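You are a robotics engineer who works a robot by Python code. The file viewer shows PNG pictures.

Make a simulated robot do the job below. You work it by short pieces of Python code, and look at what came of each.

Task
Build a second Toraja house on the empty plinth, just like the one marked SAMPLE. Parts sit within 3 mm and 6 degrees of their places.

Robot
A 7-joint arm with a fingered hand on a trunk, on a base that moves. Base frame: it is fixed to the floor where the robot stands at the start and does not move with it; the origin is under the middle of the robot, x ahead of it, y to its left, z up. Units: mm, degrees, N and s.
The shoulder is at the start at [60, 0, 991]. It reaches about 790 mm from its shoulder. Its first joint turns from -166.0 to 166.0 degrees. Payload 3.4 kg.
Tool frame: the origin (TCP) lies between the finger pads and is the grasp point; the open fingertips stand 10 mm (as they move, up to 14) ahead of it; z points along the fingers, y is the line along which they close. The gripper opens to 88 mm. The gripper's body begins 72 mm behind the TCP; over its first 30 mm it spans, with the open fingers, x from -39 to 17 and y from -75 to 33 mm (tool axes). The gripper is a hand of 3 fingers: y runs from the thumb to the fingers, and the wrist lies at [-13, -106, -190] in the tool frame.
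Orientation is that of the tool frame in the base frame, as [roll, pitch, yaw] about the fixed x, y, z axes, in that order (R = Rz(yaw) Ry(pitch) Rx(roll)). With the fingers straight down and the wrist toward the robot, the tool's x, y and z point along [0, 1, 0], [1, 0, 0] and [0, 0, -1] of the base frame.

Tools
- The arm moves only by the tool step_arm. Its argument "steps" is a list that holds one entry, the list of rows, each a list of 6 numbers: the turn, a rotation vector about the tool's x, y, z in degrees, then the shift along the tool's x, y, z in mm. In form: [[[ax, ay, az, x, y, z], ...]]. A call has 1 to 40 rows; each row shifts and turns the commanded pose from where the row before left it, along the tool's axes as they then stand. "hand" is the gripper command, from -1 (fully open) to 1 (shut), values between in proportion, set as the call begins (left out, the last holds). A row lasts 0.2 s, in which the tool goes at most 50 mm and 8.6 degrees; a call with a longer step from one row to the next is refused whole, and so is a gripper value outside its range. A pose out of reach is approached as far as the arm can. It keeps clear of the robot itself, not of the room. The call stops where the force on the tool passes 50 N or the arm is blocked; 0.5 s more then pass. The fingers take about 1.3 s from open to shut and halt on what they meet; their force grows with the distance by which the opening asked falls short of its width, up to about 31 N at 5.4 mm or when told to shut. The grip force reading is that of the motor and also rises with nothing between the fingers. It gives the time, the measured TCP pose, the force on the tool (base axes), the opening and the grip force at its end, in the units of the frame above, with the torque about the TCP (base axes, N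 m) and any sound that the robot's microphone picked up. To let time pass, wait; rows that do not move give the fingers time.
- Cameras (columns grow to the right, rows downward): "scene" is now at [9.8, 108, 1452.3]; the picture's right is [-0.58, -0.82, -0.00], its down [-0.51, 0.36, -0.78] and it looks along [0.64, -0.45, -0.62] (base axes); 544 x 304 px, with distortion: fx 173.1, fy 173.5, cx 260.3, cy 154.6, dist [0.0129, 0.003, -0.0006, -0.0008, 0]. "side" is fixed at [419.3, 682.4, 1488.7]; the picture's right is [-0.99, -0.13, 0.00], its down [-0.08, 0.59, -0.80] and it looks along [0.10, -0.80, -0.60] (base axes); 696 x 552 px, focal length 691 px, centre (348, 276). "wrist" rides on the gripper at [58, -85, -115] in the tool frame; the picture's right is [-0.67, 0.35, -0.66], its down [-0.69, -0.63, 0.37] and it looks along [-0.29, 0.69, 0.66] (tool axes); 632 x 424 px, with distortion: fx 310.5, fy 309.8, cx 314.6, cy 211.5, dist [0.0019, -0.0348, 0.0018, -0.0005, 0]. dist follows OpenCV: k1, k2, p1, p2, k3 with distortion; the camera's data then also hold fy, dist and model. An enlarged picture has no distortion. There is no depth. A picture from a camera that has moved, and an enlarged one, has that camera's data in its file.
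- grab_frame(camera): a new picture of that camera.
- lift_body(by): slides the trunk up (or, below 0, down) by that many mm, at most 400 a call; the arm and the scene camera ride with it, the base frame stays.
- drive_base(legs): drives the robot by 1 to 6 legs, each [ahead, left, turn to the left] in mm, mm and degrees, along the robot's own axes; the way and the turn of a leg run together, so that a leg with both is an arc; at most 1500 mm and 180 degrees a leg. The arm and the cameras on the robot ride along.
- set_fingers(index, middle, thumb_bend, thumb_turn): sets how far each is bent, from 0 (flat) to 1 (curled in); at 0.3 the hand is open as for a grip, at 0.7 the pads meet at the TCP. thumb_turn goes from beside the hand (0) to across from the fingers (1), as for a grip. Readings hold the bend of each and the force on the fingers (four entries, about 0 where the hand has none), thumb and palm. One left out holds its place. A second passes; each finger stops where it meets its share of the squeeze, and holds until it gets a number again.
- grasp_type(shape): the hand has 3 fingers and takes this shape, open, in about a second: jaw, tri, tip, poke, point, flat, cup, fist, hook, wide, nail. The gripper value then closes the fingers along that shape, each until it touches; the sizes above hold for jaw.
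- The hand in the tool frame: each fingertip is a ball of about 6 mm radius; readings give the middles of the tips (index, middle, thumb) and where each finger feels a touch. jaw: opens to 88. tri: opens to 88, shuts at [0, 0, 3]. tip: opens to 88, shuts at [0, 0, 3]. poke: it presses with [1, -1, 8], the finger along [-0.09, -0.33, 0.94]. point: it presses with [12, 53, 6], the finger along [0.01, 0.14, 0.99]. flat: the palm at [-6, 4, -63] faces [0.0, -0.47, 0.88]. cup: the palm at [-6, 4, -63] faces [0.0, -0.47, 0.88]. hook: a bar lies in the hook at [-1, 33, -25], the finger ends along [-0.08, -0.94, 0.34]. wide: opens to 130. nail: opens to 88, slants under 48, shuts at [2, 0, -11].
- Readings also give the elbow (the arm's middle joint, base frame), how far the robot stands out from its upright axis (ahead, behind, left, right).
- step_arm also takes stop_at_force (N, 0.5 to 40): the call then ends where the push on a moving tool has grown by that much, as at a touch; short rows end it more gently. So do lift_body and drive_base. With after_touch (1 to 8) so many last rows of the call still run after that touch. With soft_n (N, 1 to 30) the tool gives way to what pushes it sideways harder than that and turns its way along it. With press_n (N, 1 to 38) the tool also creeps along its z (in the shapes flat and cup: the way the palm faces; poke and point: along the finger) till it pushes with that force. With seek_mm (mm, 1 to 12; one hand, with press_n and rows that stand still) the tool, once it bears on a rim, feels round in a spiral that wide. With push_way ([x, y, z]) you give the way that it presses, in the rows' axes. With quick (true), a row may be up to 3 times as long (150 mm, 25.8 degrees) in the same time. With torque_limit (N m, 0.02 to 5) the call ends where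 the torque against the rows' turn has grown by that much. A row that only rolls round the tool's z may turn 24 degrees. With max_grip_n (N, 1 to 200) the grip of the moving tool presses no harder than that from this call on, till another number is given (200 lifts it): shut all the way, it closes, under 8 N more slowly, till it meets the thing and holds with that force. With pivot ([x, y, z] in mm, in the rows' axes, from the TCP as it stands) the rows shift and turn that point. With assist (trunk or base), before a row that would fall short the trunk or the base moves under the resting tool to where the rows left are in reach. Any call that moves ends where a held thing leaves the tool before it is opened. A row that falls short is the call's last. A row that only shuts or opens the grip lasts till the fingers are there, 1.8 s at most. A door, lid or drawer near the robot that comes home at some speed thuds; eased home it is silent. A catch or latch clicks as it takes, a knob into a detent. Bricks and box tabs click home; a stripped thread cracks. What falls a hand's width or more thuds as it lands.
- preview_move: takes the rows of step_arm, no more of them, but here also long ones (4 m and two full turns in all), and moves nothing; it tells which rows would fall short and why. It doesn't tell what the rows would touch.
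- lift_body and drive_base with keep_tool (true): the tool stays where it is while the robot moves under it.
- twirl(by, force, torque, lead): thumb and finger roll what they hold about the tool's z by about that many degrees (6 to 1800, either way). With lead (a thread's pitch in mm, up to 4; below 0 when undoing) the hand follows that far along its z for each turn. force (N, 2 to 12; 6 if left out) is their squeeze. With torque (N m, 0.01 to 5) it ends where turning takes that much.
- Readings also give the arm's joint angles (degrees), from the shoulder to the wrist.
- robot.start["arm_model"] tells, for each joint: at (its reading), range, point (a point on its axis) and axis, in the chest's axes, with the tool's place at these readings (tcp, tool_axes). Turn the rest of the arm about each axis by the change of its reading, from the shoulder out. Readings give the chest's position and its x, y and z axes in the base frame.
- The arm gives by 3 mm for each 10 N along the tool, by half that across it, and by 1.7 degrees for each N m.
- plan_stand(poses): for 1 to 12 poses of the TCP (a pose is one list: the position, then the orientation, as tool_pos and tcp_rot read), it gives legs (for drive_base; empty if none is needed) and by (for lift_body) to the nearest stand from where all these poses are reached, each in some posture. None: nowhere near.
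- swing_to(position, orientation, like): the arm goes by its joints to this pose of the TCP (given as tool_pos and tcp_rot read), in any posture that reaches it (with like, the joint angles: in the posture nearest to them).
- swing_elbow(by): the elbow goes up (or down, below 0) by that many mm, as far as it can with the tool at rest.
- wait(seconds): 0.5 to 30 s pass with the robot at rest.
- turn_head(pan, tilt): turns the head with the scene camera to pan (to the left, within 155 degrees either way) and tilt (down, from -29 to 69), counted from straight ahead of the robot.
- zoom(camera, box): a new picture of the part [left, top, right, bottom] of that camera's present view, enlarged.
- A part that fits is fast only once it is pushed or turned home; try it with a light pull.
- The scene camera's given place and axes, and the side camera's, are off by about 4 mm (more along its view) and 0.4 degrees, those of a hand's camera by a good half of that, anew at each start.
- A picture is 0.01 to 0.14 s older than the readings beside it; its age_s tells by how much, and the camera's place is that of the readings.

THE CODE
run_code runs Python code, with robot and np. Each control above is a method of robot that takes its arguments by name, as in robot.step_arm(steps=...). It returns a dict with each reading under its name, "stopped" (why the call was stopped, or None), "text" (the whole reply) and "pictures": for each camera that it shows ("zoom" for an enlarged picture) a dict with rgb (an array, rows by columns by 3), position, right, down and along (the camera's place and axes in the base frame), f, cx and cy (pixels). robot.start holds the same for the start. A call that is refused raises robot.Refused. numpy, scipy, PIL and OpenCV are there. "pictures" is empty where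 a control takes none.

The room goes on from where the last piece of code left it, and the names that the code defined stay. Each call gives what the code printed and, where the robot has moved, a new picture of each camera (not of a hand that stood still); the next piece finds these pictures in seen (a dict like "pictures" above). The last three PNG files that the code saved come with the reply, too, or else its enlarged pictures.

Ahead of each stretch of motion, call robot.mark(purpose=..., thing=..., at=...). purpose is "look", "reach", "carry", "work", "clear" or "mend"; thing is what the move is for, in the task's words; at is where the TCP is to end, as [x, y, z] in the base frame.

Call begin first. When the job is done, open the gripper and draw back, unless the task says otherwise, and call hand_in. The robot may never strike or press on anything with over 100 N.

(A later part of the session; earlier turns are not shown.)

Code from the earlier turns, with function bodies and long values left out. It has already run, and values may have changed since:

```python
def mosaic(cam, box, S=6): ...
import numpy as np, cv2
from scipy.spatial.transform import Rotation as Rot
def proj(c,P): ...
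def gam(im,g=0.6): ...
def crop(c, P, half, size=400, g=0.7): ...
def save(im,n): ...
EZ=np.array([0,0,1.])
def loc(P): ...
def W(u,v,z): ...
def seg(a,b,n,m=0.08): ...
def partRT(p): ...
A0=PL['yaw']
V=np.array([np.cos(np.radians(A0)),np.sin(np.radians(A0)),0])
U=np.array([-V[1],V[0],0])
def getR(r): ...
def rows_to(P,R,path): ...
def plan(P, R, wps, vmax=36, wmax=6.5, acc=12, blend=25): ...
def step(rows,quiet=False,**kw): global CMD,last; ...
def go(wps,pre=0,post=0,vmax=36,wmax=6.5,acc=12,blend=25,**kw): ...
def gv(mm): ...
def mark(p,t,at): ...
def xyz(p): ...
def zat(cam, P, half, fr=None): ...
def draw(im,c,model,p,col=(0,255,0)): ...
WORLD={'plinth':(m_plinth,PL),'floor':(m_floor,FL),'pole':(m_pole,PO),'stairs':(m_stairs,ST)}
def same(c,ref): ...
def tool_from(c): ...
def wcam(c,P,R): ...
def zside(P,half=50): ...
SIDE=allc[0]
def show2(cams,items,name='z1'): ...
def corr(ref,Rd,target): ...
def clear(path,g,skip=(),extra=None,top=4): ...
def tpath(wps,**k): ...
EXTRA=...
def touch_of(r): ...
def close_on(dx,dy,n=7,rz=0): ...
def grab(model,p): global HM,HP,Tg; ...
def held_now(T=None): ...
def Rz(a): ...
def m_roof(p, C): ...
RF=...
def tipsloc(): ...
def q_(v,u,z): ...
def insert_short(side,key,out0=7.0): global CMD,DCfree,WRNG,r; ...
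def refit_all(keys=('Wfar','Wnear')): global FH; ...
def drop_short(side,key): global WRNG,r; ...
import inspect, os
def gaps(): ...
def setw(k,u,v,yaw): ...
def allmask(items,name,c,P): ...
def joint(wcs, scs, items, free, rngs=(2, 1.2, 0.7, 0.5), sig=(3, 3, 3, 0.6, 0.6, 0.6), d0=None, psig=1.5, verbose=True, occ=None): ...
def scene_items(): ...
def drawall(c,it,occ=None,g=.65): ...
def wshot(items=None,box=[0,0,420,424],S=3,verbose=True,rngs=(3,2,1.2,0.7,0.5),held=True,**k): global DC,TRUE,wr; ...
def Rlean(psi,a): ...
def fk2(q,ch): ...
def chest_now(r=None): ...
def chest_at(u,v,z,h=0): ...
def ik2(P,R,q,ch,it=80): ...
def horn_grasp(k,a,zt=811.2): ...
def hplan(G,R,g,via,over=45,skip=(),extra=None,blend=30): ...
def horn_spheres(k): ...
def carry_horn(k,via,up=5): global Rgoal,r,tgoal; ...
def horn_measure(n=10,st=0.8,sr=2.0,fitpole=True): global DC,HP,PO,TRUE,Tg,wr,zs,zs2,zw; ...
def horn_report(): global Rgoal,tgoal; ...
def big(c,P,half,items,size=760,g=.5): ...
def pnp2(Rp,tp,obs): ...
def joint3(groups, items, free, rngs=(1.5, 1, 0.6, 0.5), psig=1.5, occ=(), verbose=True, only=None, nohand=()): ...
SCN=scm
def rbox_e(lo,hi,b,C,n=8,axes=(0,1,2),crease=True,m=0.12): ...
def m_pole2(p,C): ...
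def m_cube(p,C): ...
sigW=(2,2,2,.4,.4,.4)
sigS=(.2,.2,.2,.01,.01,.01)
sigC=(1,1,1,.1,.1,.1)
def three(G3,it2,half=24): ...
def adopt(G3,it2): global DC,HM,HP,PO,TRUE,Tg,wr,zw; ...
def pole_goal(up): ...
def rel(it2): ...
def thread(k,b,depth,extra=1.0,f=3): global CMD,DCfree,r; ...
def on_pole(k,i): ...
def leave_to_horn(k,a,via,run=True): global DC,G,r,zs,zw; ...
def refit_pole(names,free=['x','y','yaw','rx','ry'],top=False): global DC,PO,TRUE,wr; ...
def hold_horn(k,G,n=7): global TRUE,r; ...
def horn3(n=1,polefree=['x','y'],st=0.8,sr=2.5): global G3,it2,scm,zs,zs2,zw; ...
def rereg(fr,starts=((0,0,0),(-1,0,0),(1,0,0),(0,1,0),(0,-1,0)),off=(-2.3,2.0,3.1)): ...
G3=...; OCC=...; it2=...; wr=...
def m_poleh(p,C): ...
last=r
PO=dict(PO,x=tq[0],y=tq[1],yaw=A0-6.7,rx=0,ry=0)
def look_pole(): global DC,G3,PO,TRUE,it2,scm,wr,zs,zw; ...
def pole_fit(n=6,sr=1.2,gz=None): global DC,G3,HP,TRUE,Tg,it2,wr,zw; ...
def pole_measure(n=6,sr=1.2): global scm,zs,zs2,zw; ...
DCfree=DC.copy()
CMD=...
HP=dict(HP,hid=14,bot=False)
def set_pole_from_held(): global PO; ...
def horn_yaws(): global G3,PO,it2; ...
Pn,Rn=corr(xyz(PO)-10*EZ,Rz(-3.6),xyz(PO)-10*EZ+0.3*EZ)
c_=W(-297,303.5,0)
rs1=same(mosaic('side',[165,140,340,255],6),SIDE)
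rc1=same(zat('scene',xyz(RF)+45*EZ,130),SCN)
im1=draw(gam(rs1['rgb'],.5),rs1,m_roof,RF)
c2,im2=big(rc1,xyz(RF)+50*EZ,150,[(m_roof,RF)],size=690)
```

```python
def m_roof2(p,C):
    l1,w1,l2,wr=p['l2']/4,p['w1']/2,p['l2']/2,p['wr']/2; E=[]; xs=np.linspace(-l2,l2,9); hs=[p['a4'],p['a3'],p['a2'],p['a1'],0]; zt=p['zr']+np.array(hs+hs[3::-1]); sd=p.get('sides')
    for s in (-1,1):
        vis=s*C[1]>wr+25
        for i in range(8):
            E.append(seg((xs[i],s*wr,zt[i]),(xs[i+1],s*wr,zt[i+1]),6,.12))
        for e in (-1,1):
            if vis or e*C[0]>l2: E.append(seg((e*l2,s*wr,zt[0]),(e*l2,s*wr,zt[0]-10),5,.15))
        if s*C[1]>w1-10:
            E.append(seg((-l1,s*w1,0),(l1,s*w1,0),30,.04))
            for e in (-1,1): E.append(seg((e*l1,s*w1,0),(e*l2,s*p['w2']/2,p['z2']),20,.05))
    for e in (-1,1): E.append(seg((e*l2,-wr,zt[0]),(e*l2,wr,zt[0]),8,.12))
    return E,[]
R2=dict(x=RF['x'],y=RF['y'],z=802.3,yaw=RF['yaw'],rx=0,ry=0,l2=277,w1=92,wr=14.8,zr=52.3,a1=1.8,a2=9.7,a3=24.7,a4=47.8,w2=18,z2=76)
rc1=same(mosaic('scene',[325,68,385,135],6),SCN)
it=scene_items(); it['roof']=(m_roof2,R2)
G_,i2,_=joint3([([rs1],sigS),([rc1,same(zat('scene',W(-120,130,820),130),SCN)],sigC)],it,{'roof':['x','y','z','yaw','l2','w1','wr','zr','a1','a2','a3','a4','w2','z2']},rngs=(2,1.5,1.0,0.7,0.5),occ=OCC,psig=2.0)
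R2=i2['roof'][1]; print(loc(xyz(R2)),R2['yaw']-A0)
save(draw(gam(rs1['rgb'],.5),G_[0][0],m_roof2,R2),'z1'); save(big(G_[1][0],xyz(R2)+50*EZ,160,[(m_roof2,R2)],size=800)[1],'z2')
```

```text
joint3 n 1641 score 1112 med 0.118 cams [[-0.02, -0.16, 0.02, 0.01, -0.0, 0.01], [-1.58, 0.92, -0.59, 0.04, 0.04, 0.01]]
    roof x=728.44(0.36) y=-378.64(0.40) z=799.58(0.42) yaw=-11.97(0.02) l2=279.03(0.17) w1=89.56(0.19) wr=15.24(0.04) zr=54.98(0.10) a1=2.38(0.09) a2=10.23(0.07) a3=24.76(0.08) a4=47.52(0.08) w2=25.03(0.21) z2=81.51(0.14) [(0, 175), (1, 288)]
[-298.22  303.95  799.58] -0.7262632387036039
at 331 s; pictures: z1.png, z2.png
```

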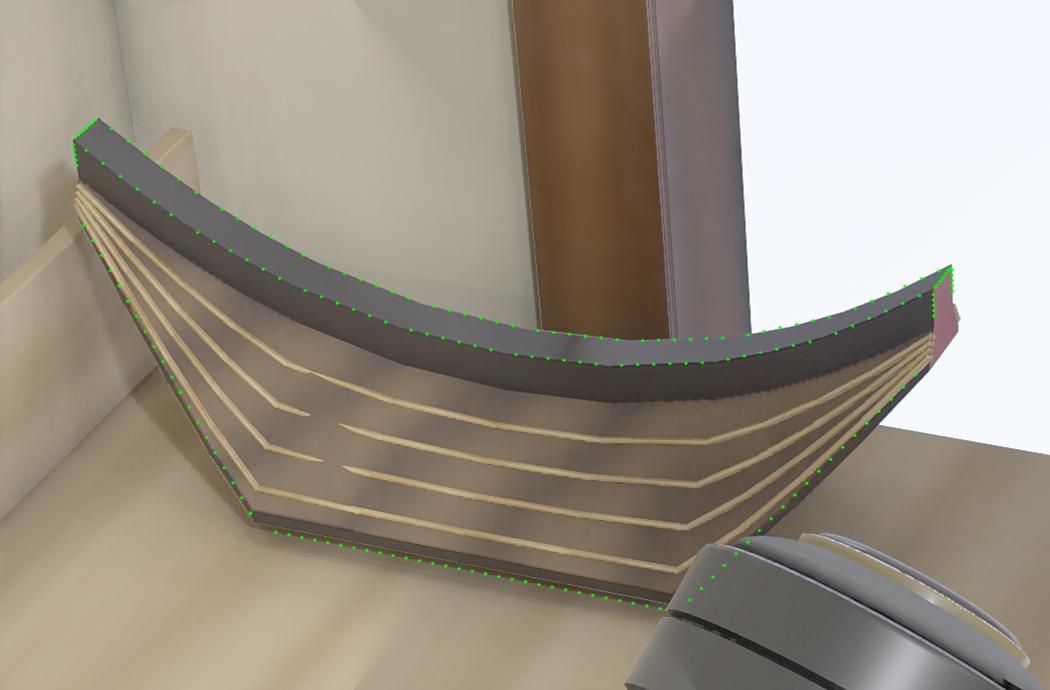

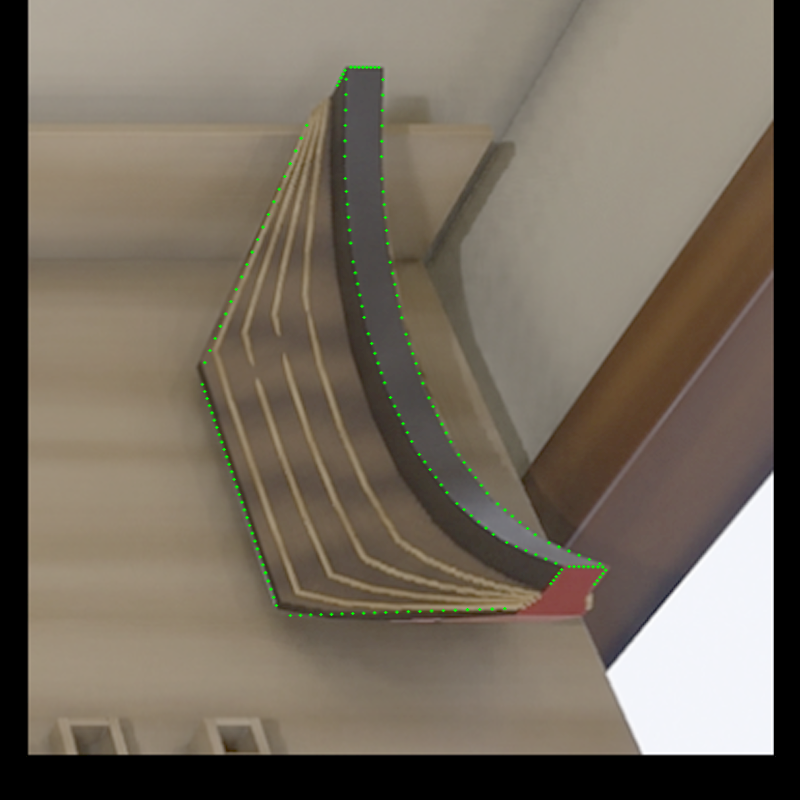

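```python
R2.update(z=802.5,zr=R2['z']+R2['zr']-802.5,w1=91,w2=20,z2=77) if R2['z']<801 else None
RF.update(x=R2['x'],y=R2['y'],z=802.5,yaw=R2['yaw'],l1=139.5,l2=279,zr=52,sag=47.5,w1=91,wr=15.2); EXTRA['roof']=(m_roof,dict(RF,solid=True))
LEAN=23
def roof_grasp():
    R=Rlean(R2['yaw']-A0-90,LEAN); c=xyz(R2)+EZ*(R2['zr']-5.4)
    return c-R@np.array([-2.0,-0.5,3.0]),R
G,R=roof_grasp(); print(loc(G),[loc(G+R@np.array(t)).round(1) for t in ((5,12,3.2),(-9.5,12,3.2),(0,-13,2))])
ch=chest_now()
for nm,(P_,R_) in {'grasp':(G-DCfree*[0,0,0],R),'lift':(G+25*EZ-8*V,R),'set':(W(0,0,G[2]+126),Rz(90)@R),'hover':(W(0,0,G[2]+150),Rz(90)@R)}.items():
    print(nm,'d %.0f'%np.linalg.norm(P_+R_@np.array([-13,-106,-190])-fk2(last['joint angles'],ch)[2][1]))
DC=np.array([-2.0,2.5,4.5]); P=CMD[0]; H_=G-R[:,2]*45
wps=[(P+32*EZ,CMD[1]),(W(40,45,990)-DC,None),(W(-200,215,975)-DC,None),(H_-R[:,2]*20-DC,R),(H_-DC,R)]
c=clear(tpath(wps,blend=22),30,top=6); rows=[[0.]*6]+rows_to(*CMD,plan(*CMD,wps,blend=22,wmax=7.5,acc=10))
print(len(rows),robot.preview_move(steps=[rows])['text'])
rows2=rows+rows_to(H_-DC,R,[(G-DC,R)]); print(robot.preview_move(steps=[rows2])['text'])
q=np.array(last['joint angles'],float)
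for i,(P_,R_) in enumerate(plan(*CMD,wps+[(G-DC,R)],blend=22,wmax=7.5,acc=10)):
    q,e_=ik2(P_,R_,q,ch); pts=fk2(q,ch)[2]
    if i%3==0 or e_>0.5: print(i,q.round(),loc(pts[3]).round(),loc(pts[5]).round(),round(e_,1))
print(q.round(),loc(pts[3]).round())
```

```text
[-298.72  304.61  852.7 ] [array([-310.8,  310.3,  851.7]), array([-310.6,  297. ,  846. ]), array([-285.7,  305.6,  850.9])]
grasp d 566
lift d 559
set d 260
hover d 273
clear: pole 8.2 (0/69 s44), Wleft 13.1 (0/69 s14), Wfar 18.4 (0/69 s14), Wnear 19.4 (0/69 s29), roof 26.2 (68/69 s29), whitehorn 29.6 (0/69 s44)
20 every row is in reach
fingertips at the last pose, as now bent (base frame): [[716.0, -384.0, 888.0], [690.0, -369.0, 932.0], [718.0, -365.0, 888.0]]
every row is in reach
fingertips at the last pose, as now bent (base frame): [[733.0, -388.0, 846.0], [707.0, -372.0, 891.0], [736.0, -368.0, 847.0]]
0 [ -98.   76. -101.  113.   32.   85.   77.] [ 276. -306. 1086.] [ 219.   -1. 1122.] 0.0
3 [ -90.   71. -106.  110.   30.   81.   71.] [ 267. -272. 1108.] [ 173.   22. 1162.] 0.0
6 [ -73.   66. -101.  106.   33.   68.   64.] [ 239. -203. 1127.] [  84.   66. 1162.] 0.0
9 [-53.  63. -93.  95.  38.  58.  60.] [ 186. -136. 1136.] [  -6.  111. 1155.] 0.0
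12 [-30.  64. -83.  77.  43.  53.  57.] [ 109.  -81. 1127.] [ -95.  155. 1142.] 0.0
15 [ -7.  72. -75.  55.  50.  48.  60.] [  22.  -50. 1086.] [-178.  190. 1088.] 0.0
18 [  5.  84. -74.  34.  50.  49.  71.] [ -32.  -47. 1034.] [-194.  220. 1024.] 0.0
[  6.  85. -74.  31.  50.  50.  72.] [ -38.  -48. 1029.]
at 331 s; pictures: scene, wrist, side
```

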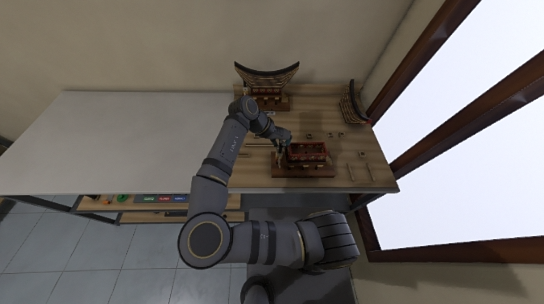

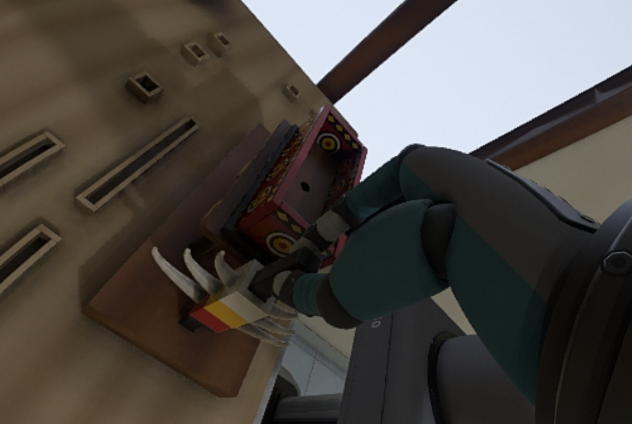

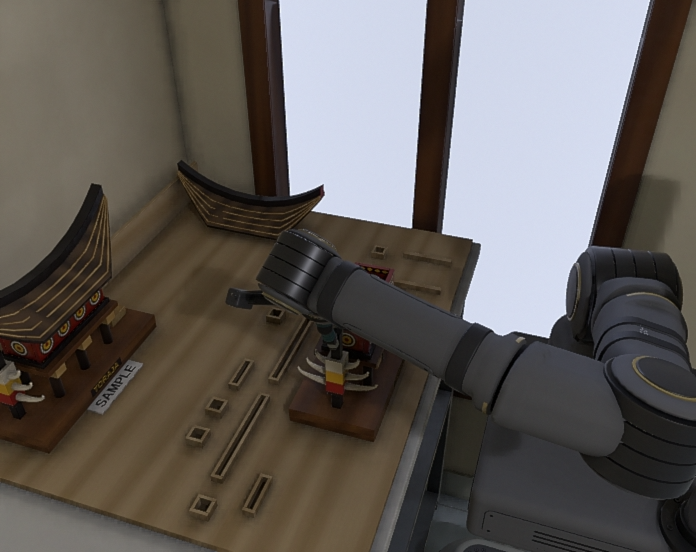

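```python
mark('reach','roof',G-DC); r=step(rows,hand=gv(30)); print(r['joint angles'],loc(np.array(r['elbow'])))
r=robot.grasp_type(shape='jaw'); last=r; print(r['fingertips'],r['tool_pos'])
DC=np.array(r['tool_pos'])+[-2.8,1.5,3]-CMD[0]
w_=mosaic('wrist',[0,0,632,424],3); c0=wcam(w_,CMD[0]+DC,getR(last)); TRUE=tool_from(c0)
it=scene_items(); it['roof']=(m_roof2,R2)
G_,i2,_=joint3([([c0],(3,3,3,.4,.4,.4))],it,{},rngs=(4,2.5,1.5,1.0,0.7),occ=OCC)
wr=G_[0][0]; TRUE=tool_from(wr); DC=TRUE[0]-CMD[0]; print(loc(TRUE[0]),DC,TRUE[0]-last['tool_pos'],np.degrees(Rot.from_matrix(TRUE[1]@CMD[1].T).as_rotvec()))
save(cv2.resize(drawall(wr,it,g=.5),None,fx=.75,fy=.75,interpolation=cv2.INTER_AREA),'z1')
save(drawall(zside(xyz(PO)-60*EZ-40*U,100),scene_items()),'z2')
```

```text
t 337.6 pos [713.6, -375.0, 889.5] loc [-297.54  288.69  889.5 ] rot [-179.9, -22.8, -11.8] F [-0.5, 0.5, -0.2] gap 30.3 grip 0.0 stop: None err [-0.19  3.12 -0.13] [0.13 0.18 0.21]
   > joints allow a turn about the tool's z of: [10.0, -30.0]
[-0.6, 77.6, -73.2, 44.8, 50.6, 48.4, 63.8] [  -8.12  -45.28 1060.6 ]
[[5.5, 45.1, 4.4], [-9.5, 45.6, 4.2], [0.3, -49.6, 1.1]] [714.9, -375.0, 890.1]
joint3 n 129 score 71 med 0.178 cams [[0.87, -7.68, 2.84, -2.57, -0.82, 0.19]]
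[-297.15  288.53  892.61] [-0.27  3.53  2.99] [-1.39  0.41  2.51] [ 2.75 -0.18 -0.38]
at 348 s; pictures: scene, wrist, side, z1.png, z2.png
```

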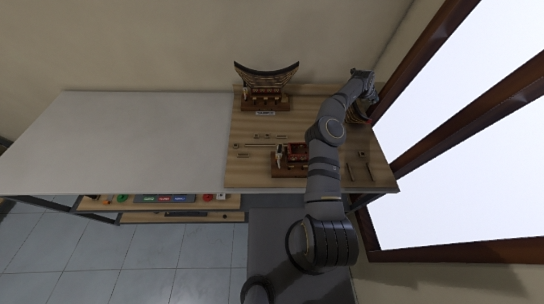

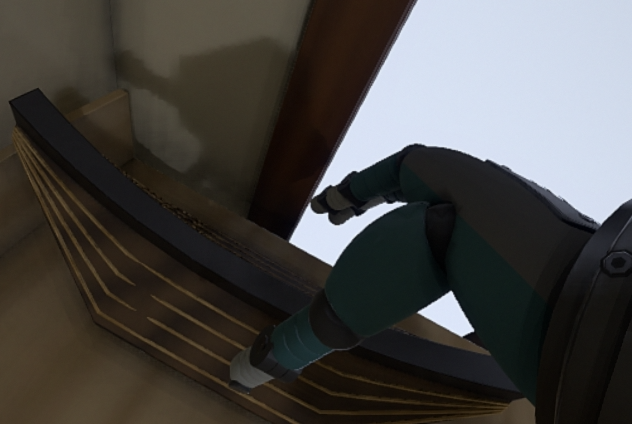

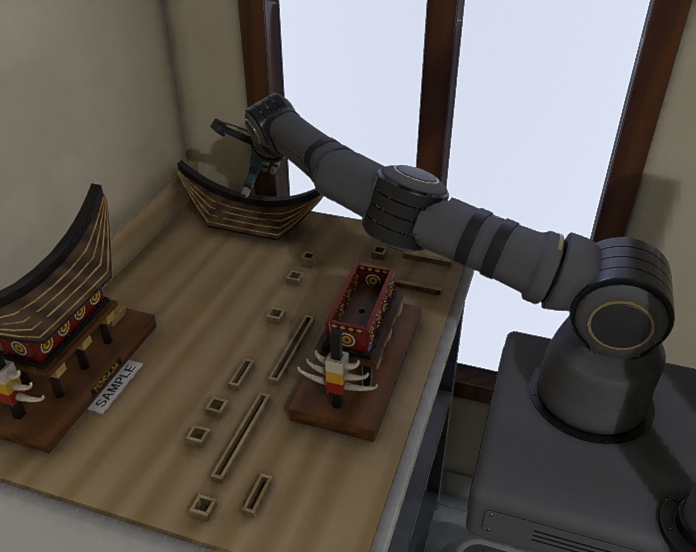

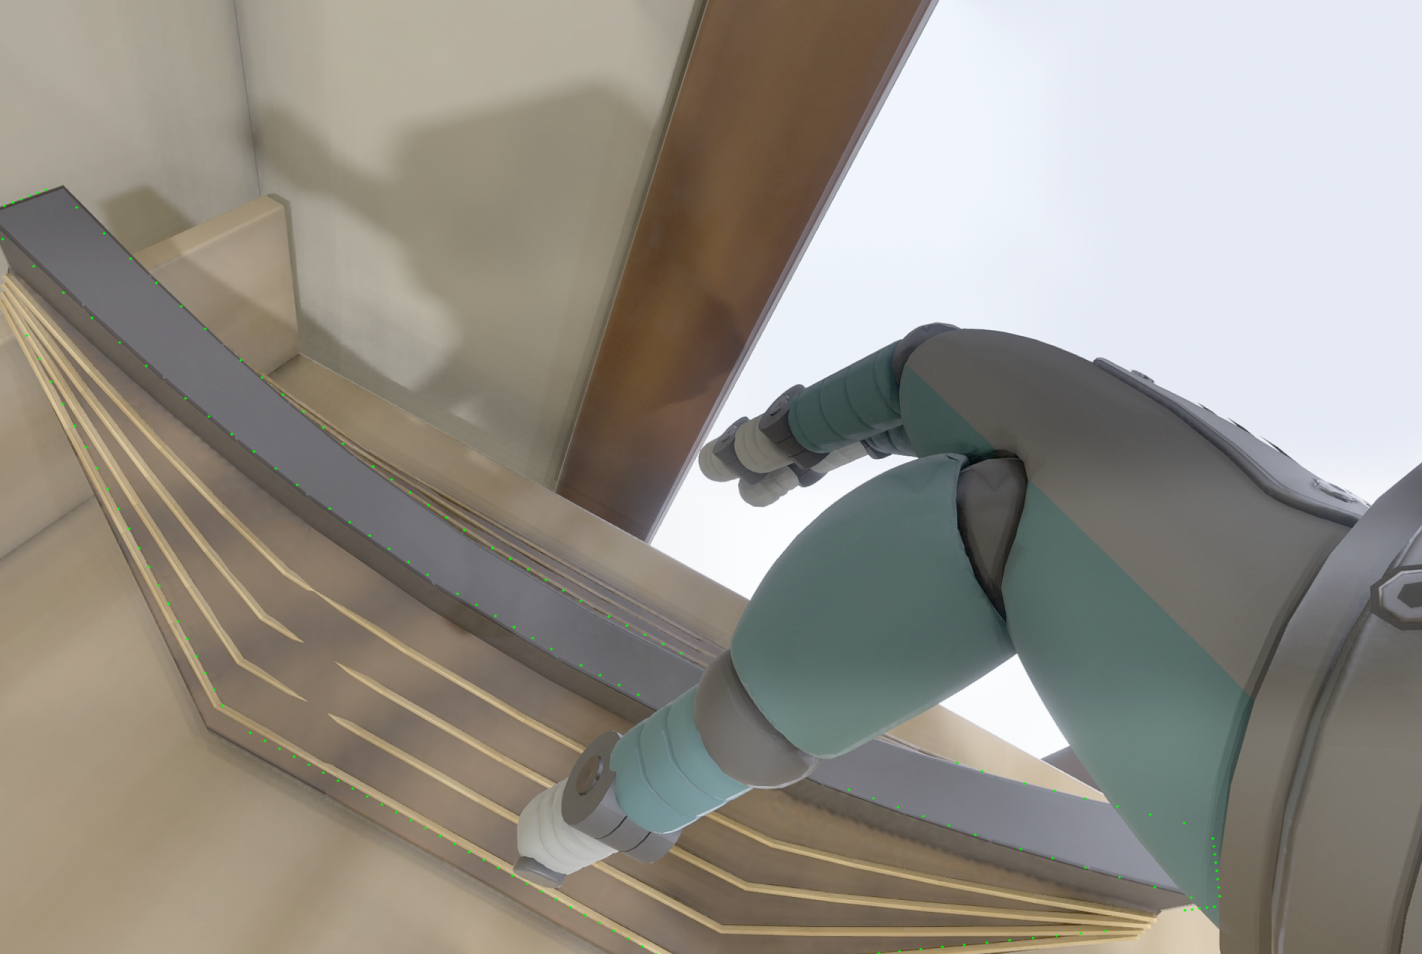

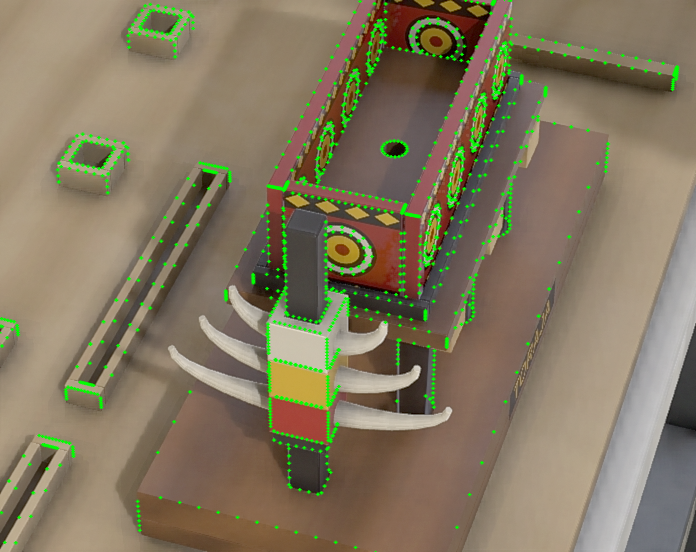

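```python
def m_ridge(p,C):
    q=dict(p,w1=1e5); return m_roof2(q,C)
rs2=same(mosaic('side',[165,140,340,255],6),SIDE)
DC=np.array(last['tool_pos'])+[-2.8,1.5,3]-CMD[0]; c0=wcam(w_,CMD[0]+DC,getR(last)); TRUE=tool_from(c0)
def rot_about(c,d): return c
G_,i2,_=joint3([([c0],(2,2,2,.12,.12,.12)),([rs1],sigS),([rc1],(.5,.5,.5,.03,.03,.03))],{'roof':(m_ridge,R2)},{'roof':['x','y','z','yaw','l2','wr','a1','a2','a3','a4']},rngs=(3,2,1.5,1.0,0.7,0.5),psig=0.6)
T_=tool_from(G_[0][0]); print(loc(T_[0]),T_[0]-last['tool_pos'],np.degrees(Rot.from_matrix(T_[1]@getR(last).T).as_rotvec()))
R3=i2['roof'][1]; cw=G_[0][0]; print(loc(xyz(R3)),R3['z']+R3['zr'])
cs_=G_[1][0]; cc=G_[2][0]
Rr,tr=partRT(R3)
def tri2(obs):
    A=np.zeros((3,3)); b=np.zeros(3)
    for c,uv in obs:
        d=c['along']+c['right']*(uv[0]-c['cx'])/c['f']+c['down']*(uv[1]-c['cy'])/c['f']; d=d/np.linalg.norm(d); M=np.eye(3)-np.outer(d,d); A+=M; b+=M@c['position']
    P=np.linalg.solve(A,b); return P,[np.round(proj(c,P)-uv,1) for c,uv in obs]
cb=crop(cc,xyz(R2)+50*EZ,160,800,.5)
P_,e_=tri2([(cw,np.array([207,731])/.75),(cs_,np.array([254,521.])),(cb,np.array([198,367.]))]); print('eave corner',Rr.T@(P_-tr),e_)
im=draw(gam(cw['rgb'],.5),cw,m_roof2,R3); save(im[200:,:1300],'z1'); save(draw(gam(rs2['rgb'],.5),cs_,m_roof2,R3),'z2')
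```

```text
joint3 n 327 score 247 med 0.085 cams [[-0.71, 0.15, 0.88, 0.04, -0.05, 0.17], [-0.05, -0.08, 0.04, 0.0, -0.0, 0.0], [-0.26, 0.46, -0.23, 0.01, -0.02, -0.02]]
    roof x=728.47(0.28) y=-378.49(0.46) z=802.26(0.35) yaw=-11.96(0.02) l2=279.01(0.14) wr=15.23(0.03) a1=2.48(0.09) a2=10.32(0.07) a3=24.91(0.08) a4=47.50(0.07) [(0, 87), (1, 123), (2, 117)]
[-296.64  287.69  892.12] [-2.11  1.08  2.02] [-0.04 -0.15 -0.08]
[-298.06  303.95  802.26] 854.3224540405666
eave corner [70.37 47.02  2.67] [array([ 3.7, -1.7]), array([-2.3, -4.5]), array([-2.9,  3. ])]
at 352 s; pictures: z1.png, z2.png
```

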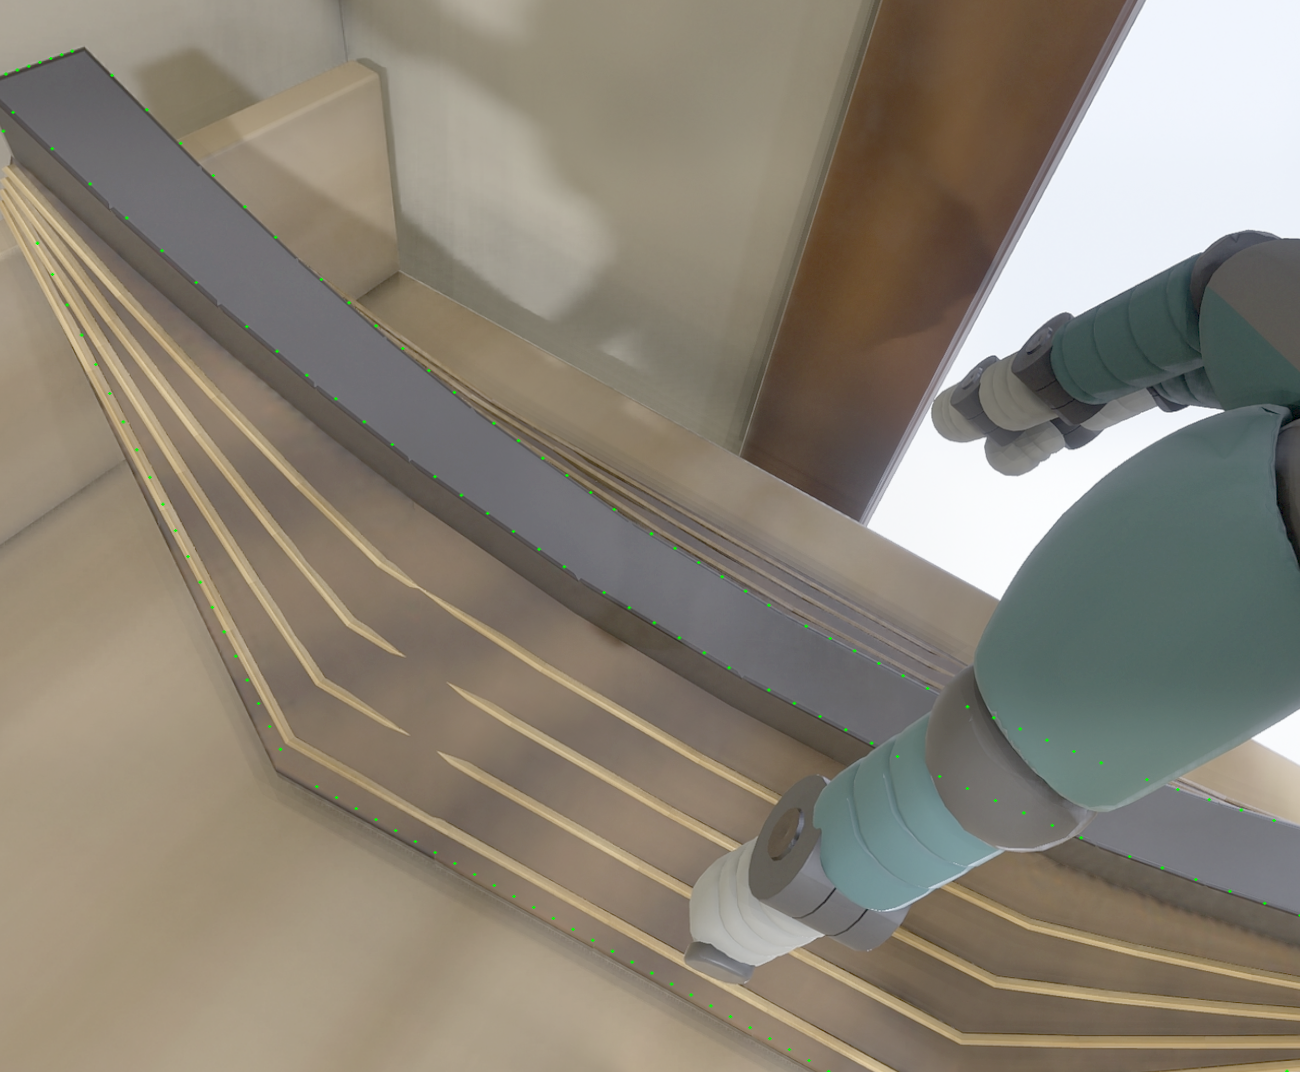

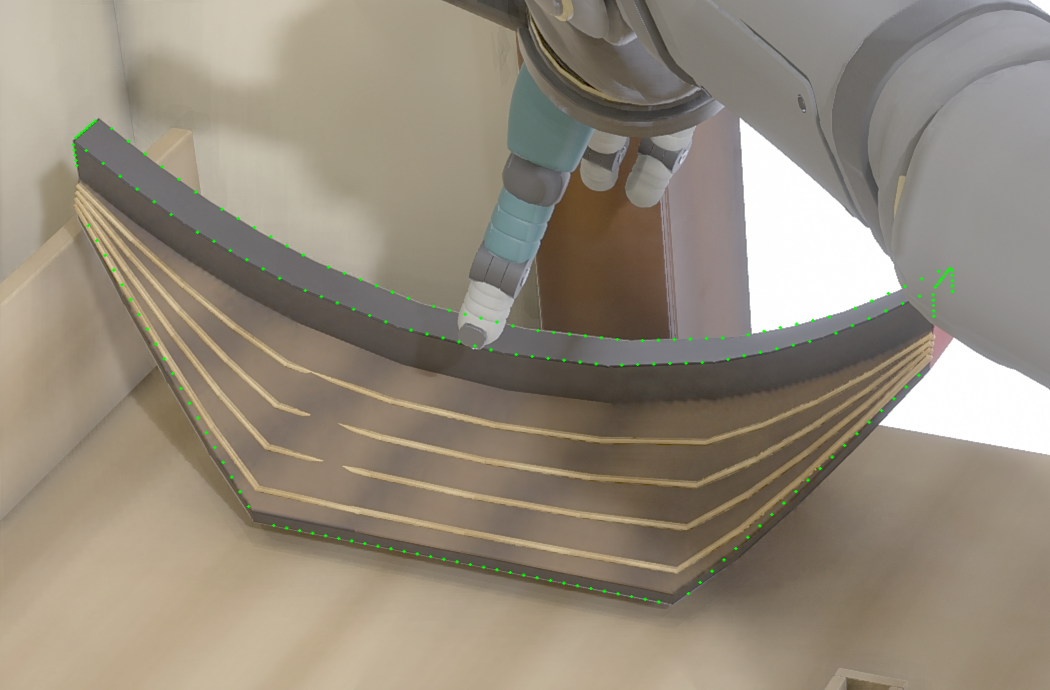

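```python
ztop=R3['z']+R3['zr']; R4=dict(R3,z=803.6,zr=ztop-803.6,w1=95.5,w2=24,z2=77)
G_,i2,_=joint3([([cw],(.3,.3,.3,.03,.03,.03)),([cs_,same(rs2,cs_)],sigS),([cc],(.2,.2,.2,.02,.02,.02))],{'roof':(m_roof2,R4)},{'roof':['z','zr','w1','w2','z2']},rngs=(1.2,0.8,0.5),psig=2)
R2=i2['roof'][1]; wr=G_[0][0]; TRUE=tool_from(wr); DC=TRUE[0]-CMD[0]
save(draw(gam(wr['rgb'],.5),wr,m_roof2,R2)[300:,:1000],'z2')
G,R=roof_grasp(); G=G+0.3*EZ; print(loc(G),DC)
Rc=R@TRUE[1].T@CMD[1]; wps=[(G-DC-R[:,2]*18,Rc),(G-DC,Rc)]
rows=[[0.]*6]*2+rows_to(*CMD,plan(*CMD,wps,blend=8,acc=5,vmax=14)); print(len(rows),robot.preview_move(steps=[rows])['text'].split('\n')[0])
mark('reach','roof',G-DC); r=step(rows,hand=gv(29)); print(r['joint angles'],loc(np.array(r['elbow'])),r['fingertips'],r['finger forces'])
def reg_on_roof(p,off):
    global wr,TRUE,DC
    w_=mosaic('wrist',[0,0,632,424],3); c0=wcam(w_,np.array(last['tool_pos'])+off,getR(last)); TRUE=tool_from(c0)
    G_,i2,_=joint3([([c0],(2,2,2,.12,.12,.12))],{'roof':(m_roof2,p)},{},rngs=(2.5,1.5,1.0,0.7,0.5))
    wr=G_[0][0]; TRUE=tool_from(wr); DC=TRUE[0]-CMD[0]; print(loc(TRUE[0]),DC,TRUE[0]-last['tool_pos'],np.degrees(Rot.from_matrix(TRUE[1]@CMD[1].T).as_rotvec()))
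reg_on_roof(R2,np.array([-2.1,1.1,2.2])); print('G-TRUE',loc(G)-loc(TRUE[0]),tipsloc())
zs=zside(G,45); zw=same(zat('wrist',G,45),wr); show2([zs,zw],[(m_roof2,R2)])
```

```text
joint3 n 675 score 489 med 0.098 cams [[0.33, 0.08, -0.26, -0.01, -0.0, -0.02], [-0.04, 0.05, 0.09, 0.0, 0.0, 0.01], [-0.02, 0.02, 0.0, 0.01, -0.0, 0.01]]
    roof z=802.77(0.20) zr=51.51(0.04) w1=94.07(0.09) w2=23.50(0.09) z2=77.43(0.08) [(0, 134), (1, 354), (2, 187)]
[-298.57  304.62  852.72] [-1.29  4.41  2.73]
8 every row is in reach
t 357.2 pos [730.8, -381.2, 849.6] loc [-300.26  306.77  849.6 ] rot [-179.9, -22.8, -11.8] F [-0.5, 0.0, 0.7] gap 28.7 grip 0.1 stop: None err [ 0.49  2.32 -0.39] [0.23 0.21 0.35]
   > joints allow a turn about the tool's z of: [0.0, -30.0]
[6.3, 84.7, -73.5, 30.5, 49.1, 49.8, 72.1] [ -42.34  -50.71 1030.7 ] [[5.2, 20.3, 3.5], [-10.2, 20.9, 3.4], [0.6, -22.0, 2.4]] [0.1, 0.1, 0.0, 0.1, 0.0, 0.0]
joint3 n 104 score 78 med 0.114 cams [[1.31, 0.75, -1.91, 0.01, 0.06, 0.05]]
[-298.31  302.92  853.24] [-2.91  5.    3.25] [-3.39  2.67  3.64] [0.2  0.22 0.28]
G-TRUE [-0.26  1.7  -0.51] [array([-318.67,  308.86,  852.01]), array([-319.12,  294.62,  846.13]), array([-276.32,  304.62,  851.28])]
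at 357 s; pictures: scene, wrist, side, z2.png, z1.png
```

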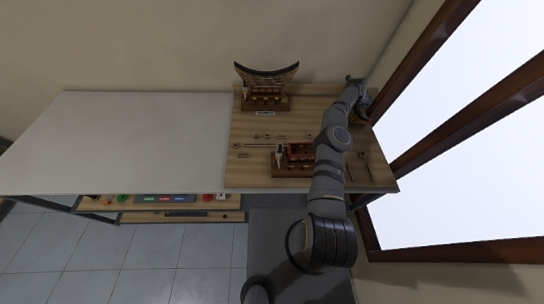

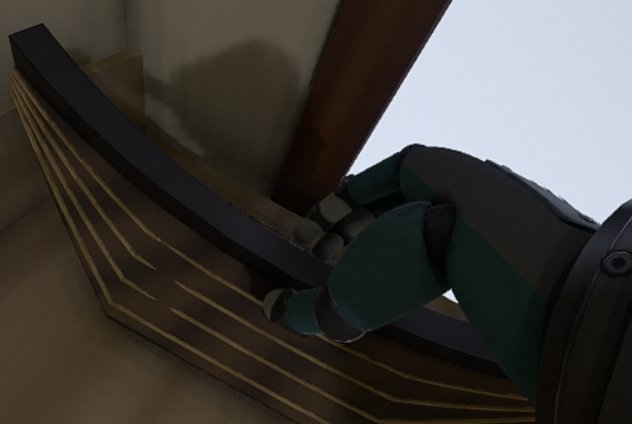

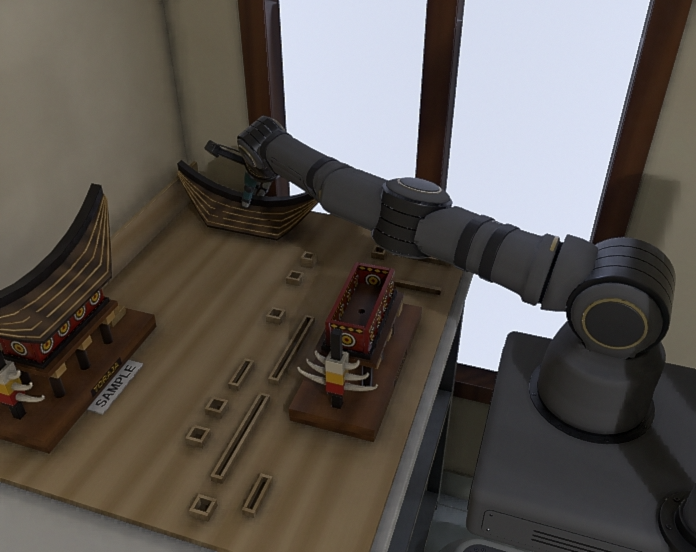

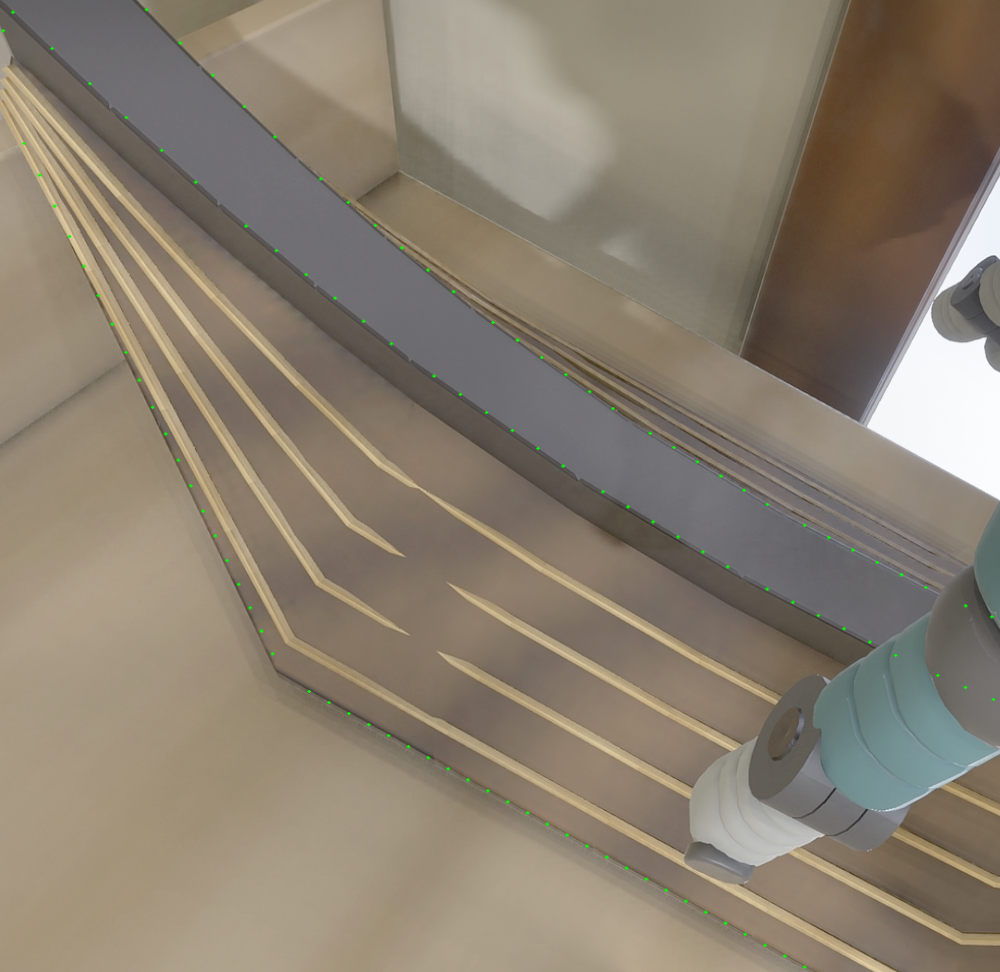

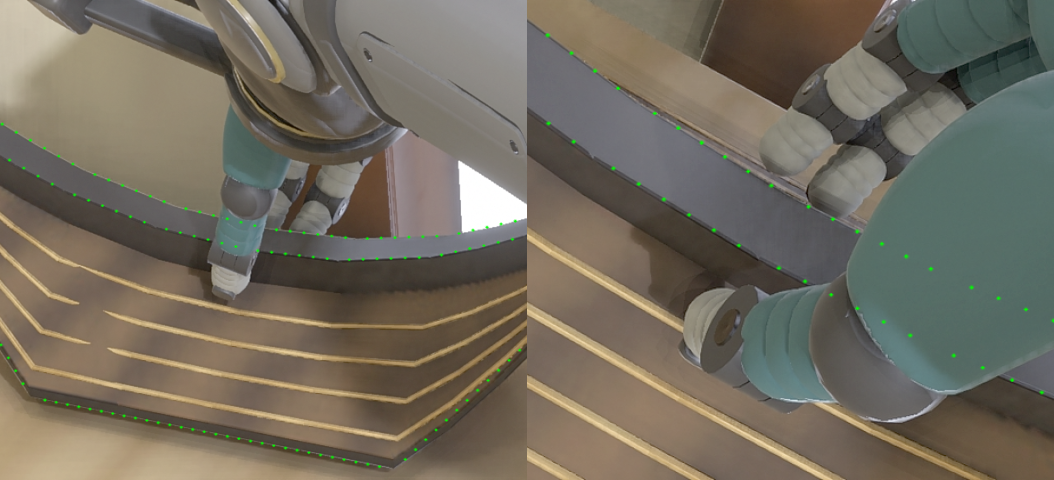

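```python
r=close_on(0,0,18); tc=touch_of(r); F0=r.get('mean force'); print(F0)
if tc and all(t is not None for t in tc) and 7<r['finger_gap']<17:
    EXTRA.pop('roof'); grab(m_roof2,R2)
    mark('carry','roof',W(0,0,978)); r=go([(CMD[0]+22*EZ-5*V,CMD[1])],acc=5,vmax=14,post=3); print(r['fingertips'],r['finger forces'])
    TRUE=(CMD[0]+DC,TRUE[1]); Rp,tp=held_now()
    w_=mosaic('wrist',[0,0,632,424],3); wr=wcam(w_,*TRUE); rs2=same(mosaic('side',[165,130,340,245],6),SIDE)
    h=dict(HP,R0=Rp,t0=tp); G_,i2,_=joint3([([wr],(1,1,1,.1,.1,.1)),([rs2],sigS)],{'held':(m_roof2,h)},{'held':['x','y','z','rx','ry','yaw']},rngs=(4,3,2,1.2,0.7,0.5),psig=3)
    save(draw(gam(rs2['rgb'],.5),G_[1][0],*i2['held']),'z1'); save(cv2.resize(draw(gam(wr['rgb'],.5),G_[0][0],*i2['held']),None,fx=.6,fy=.6,interpolation=cv2.INTER_AREA),'z2')
```

```text
t 358.9 pos [730.8, -381.0, 849.6] loc [-300.07  306.73  849.6 ] rot [-179.9, -22.8, -11.8] F [-0.2, 0.2, 0.0] gap 11.8 grip 14.7 stop: None err [ 0.49  2.52 -0.39] [0.23 0.21 0.35]
   > mean force: [-0.1, -0.07, -0.04]
   > touch: [[5.3, 6.7, 3.0], [-11.5, 7.9, 5.8], [0.5, -9.3, 2.0]]
   > joints allow a turn about the tool's z of: [0.0, -30.0]
[[4.6, 9.5, 2.4], [-8.8, 10.9, 2.3], [-0.4, -12.3, 1.4]] [8.9, 3.8, 0.1, 0.1, 12.4, 0.1]
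[-0.1, -0.07, -0.04]
t 360.7 pos [725.8, -380.0, 872.4] loc [-300.06  301.63  872.4 ] rot [-179.9, -22.8, -11.8] F [-0.2, 0.1, -2.1] gap 10.7 grip 17.4 stop: None err [0.39 2.55 0.41] [0.23 0.21 0.35]
   > mean force: [-0.23, 0.16, -2.36]
   > touch: [[5.1, 6.7, 2.9], [-10.2, 7.0, 4.3], [0.2, -8.8, 2.2]]
   > joints allow a turn about the tool's z of: [0.0, -30.0]
[[3.9, 9.5, 3.1], [-10.7, 10.7, 2.6], [-0.4, -12.3, 1.4]] [10.8, 4.8, 0.0, 0.0, 15.4, 0.0]
joint3 n 251 score 159 med 0.147 cams [[2.74, -2.17, 2.26, -0.39, 0.03, -0.03], [-0.08, 0.1, -0.14, -0.0, -0.01, -0.0]]
    held x=6.96(0.36) y=-6.71(0.46) z=-6.06(0.36) rx=1.54(0.07) ry=0.09(0.03) yaw=-0.76(0.04) [(0, 85), (1, 166)]
at 361 s; pictures: scene, wrist, side, z1.png, z2.png
```

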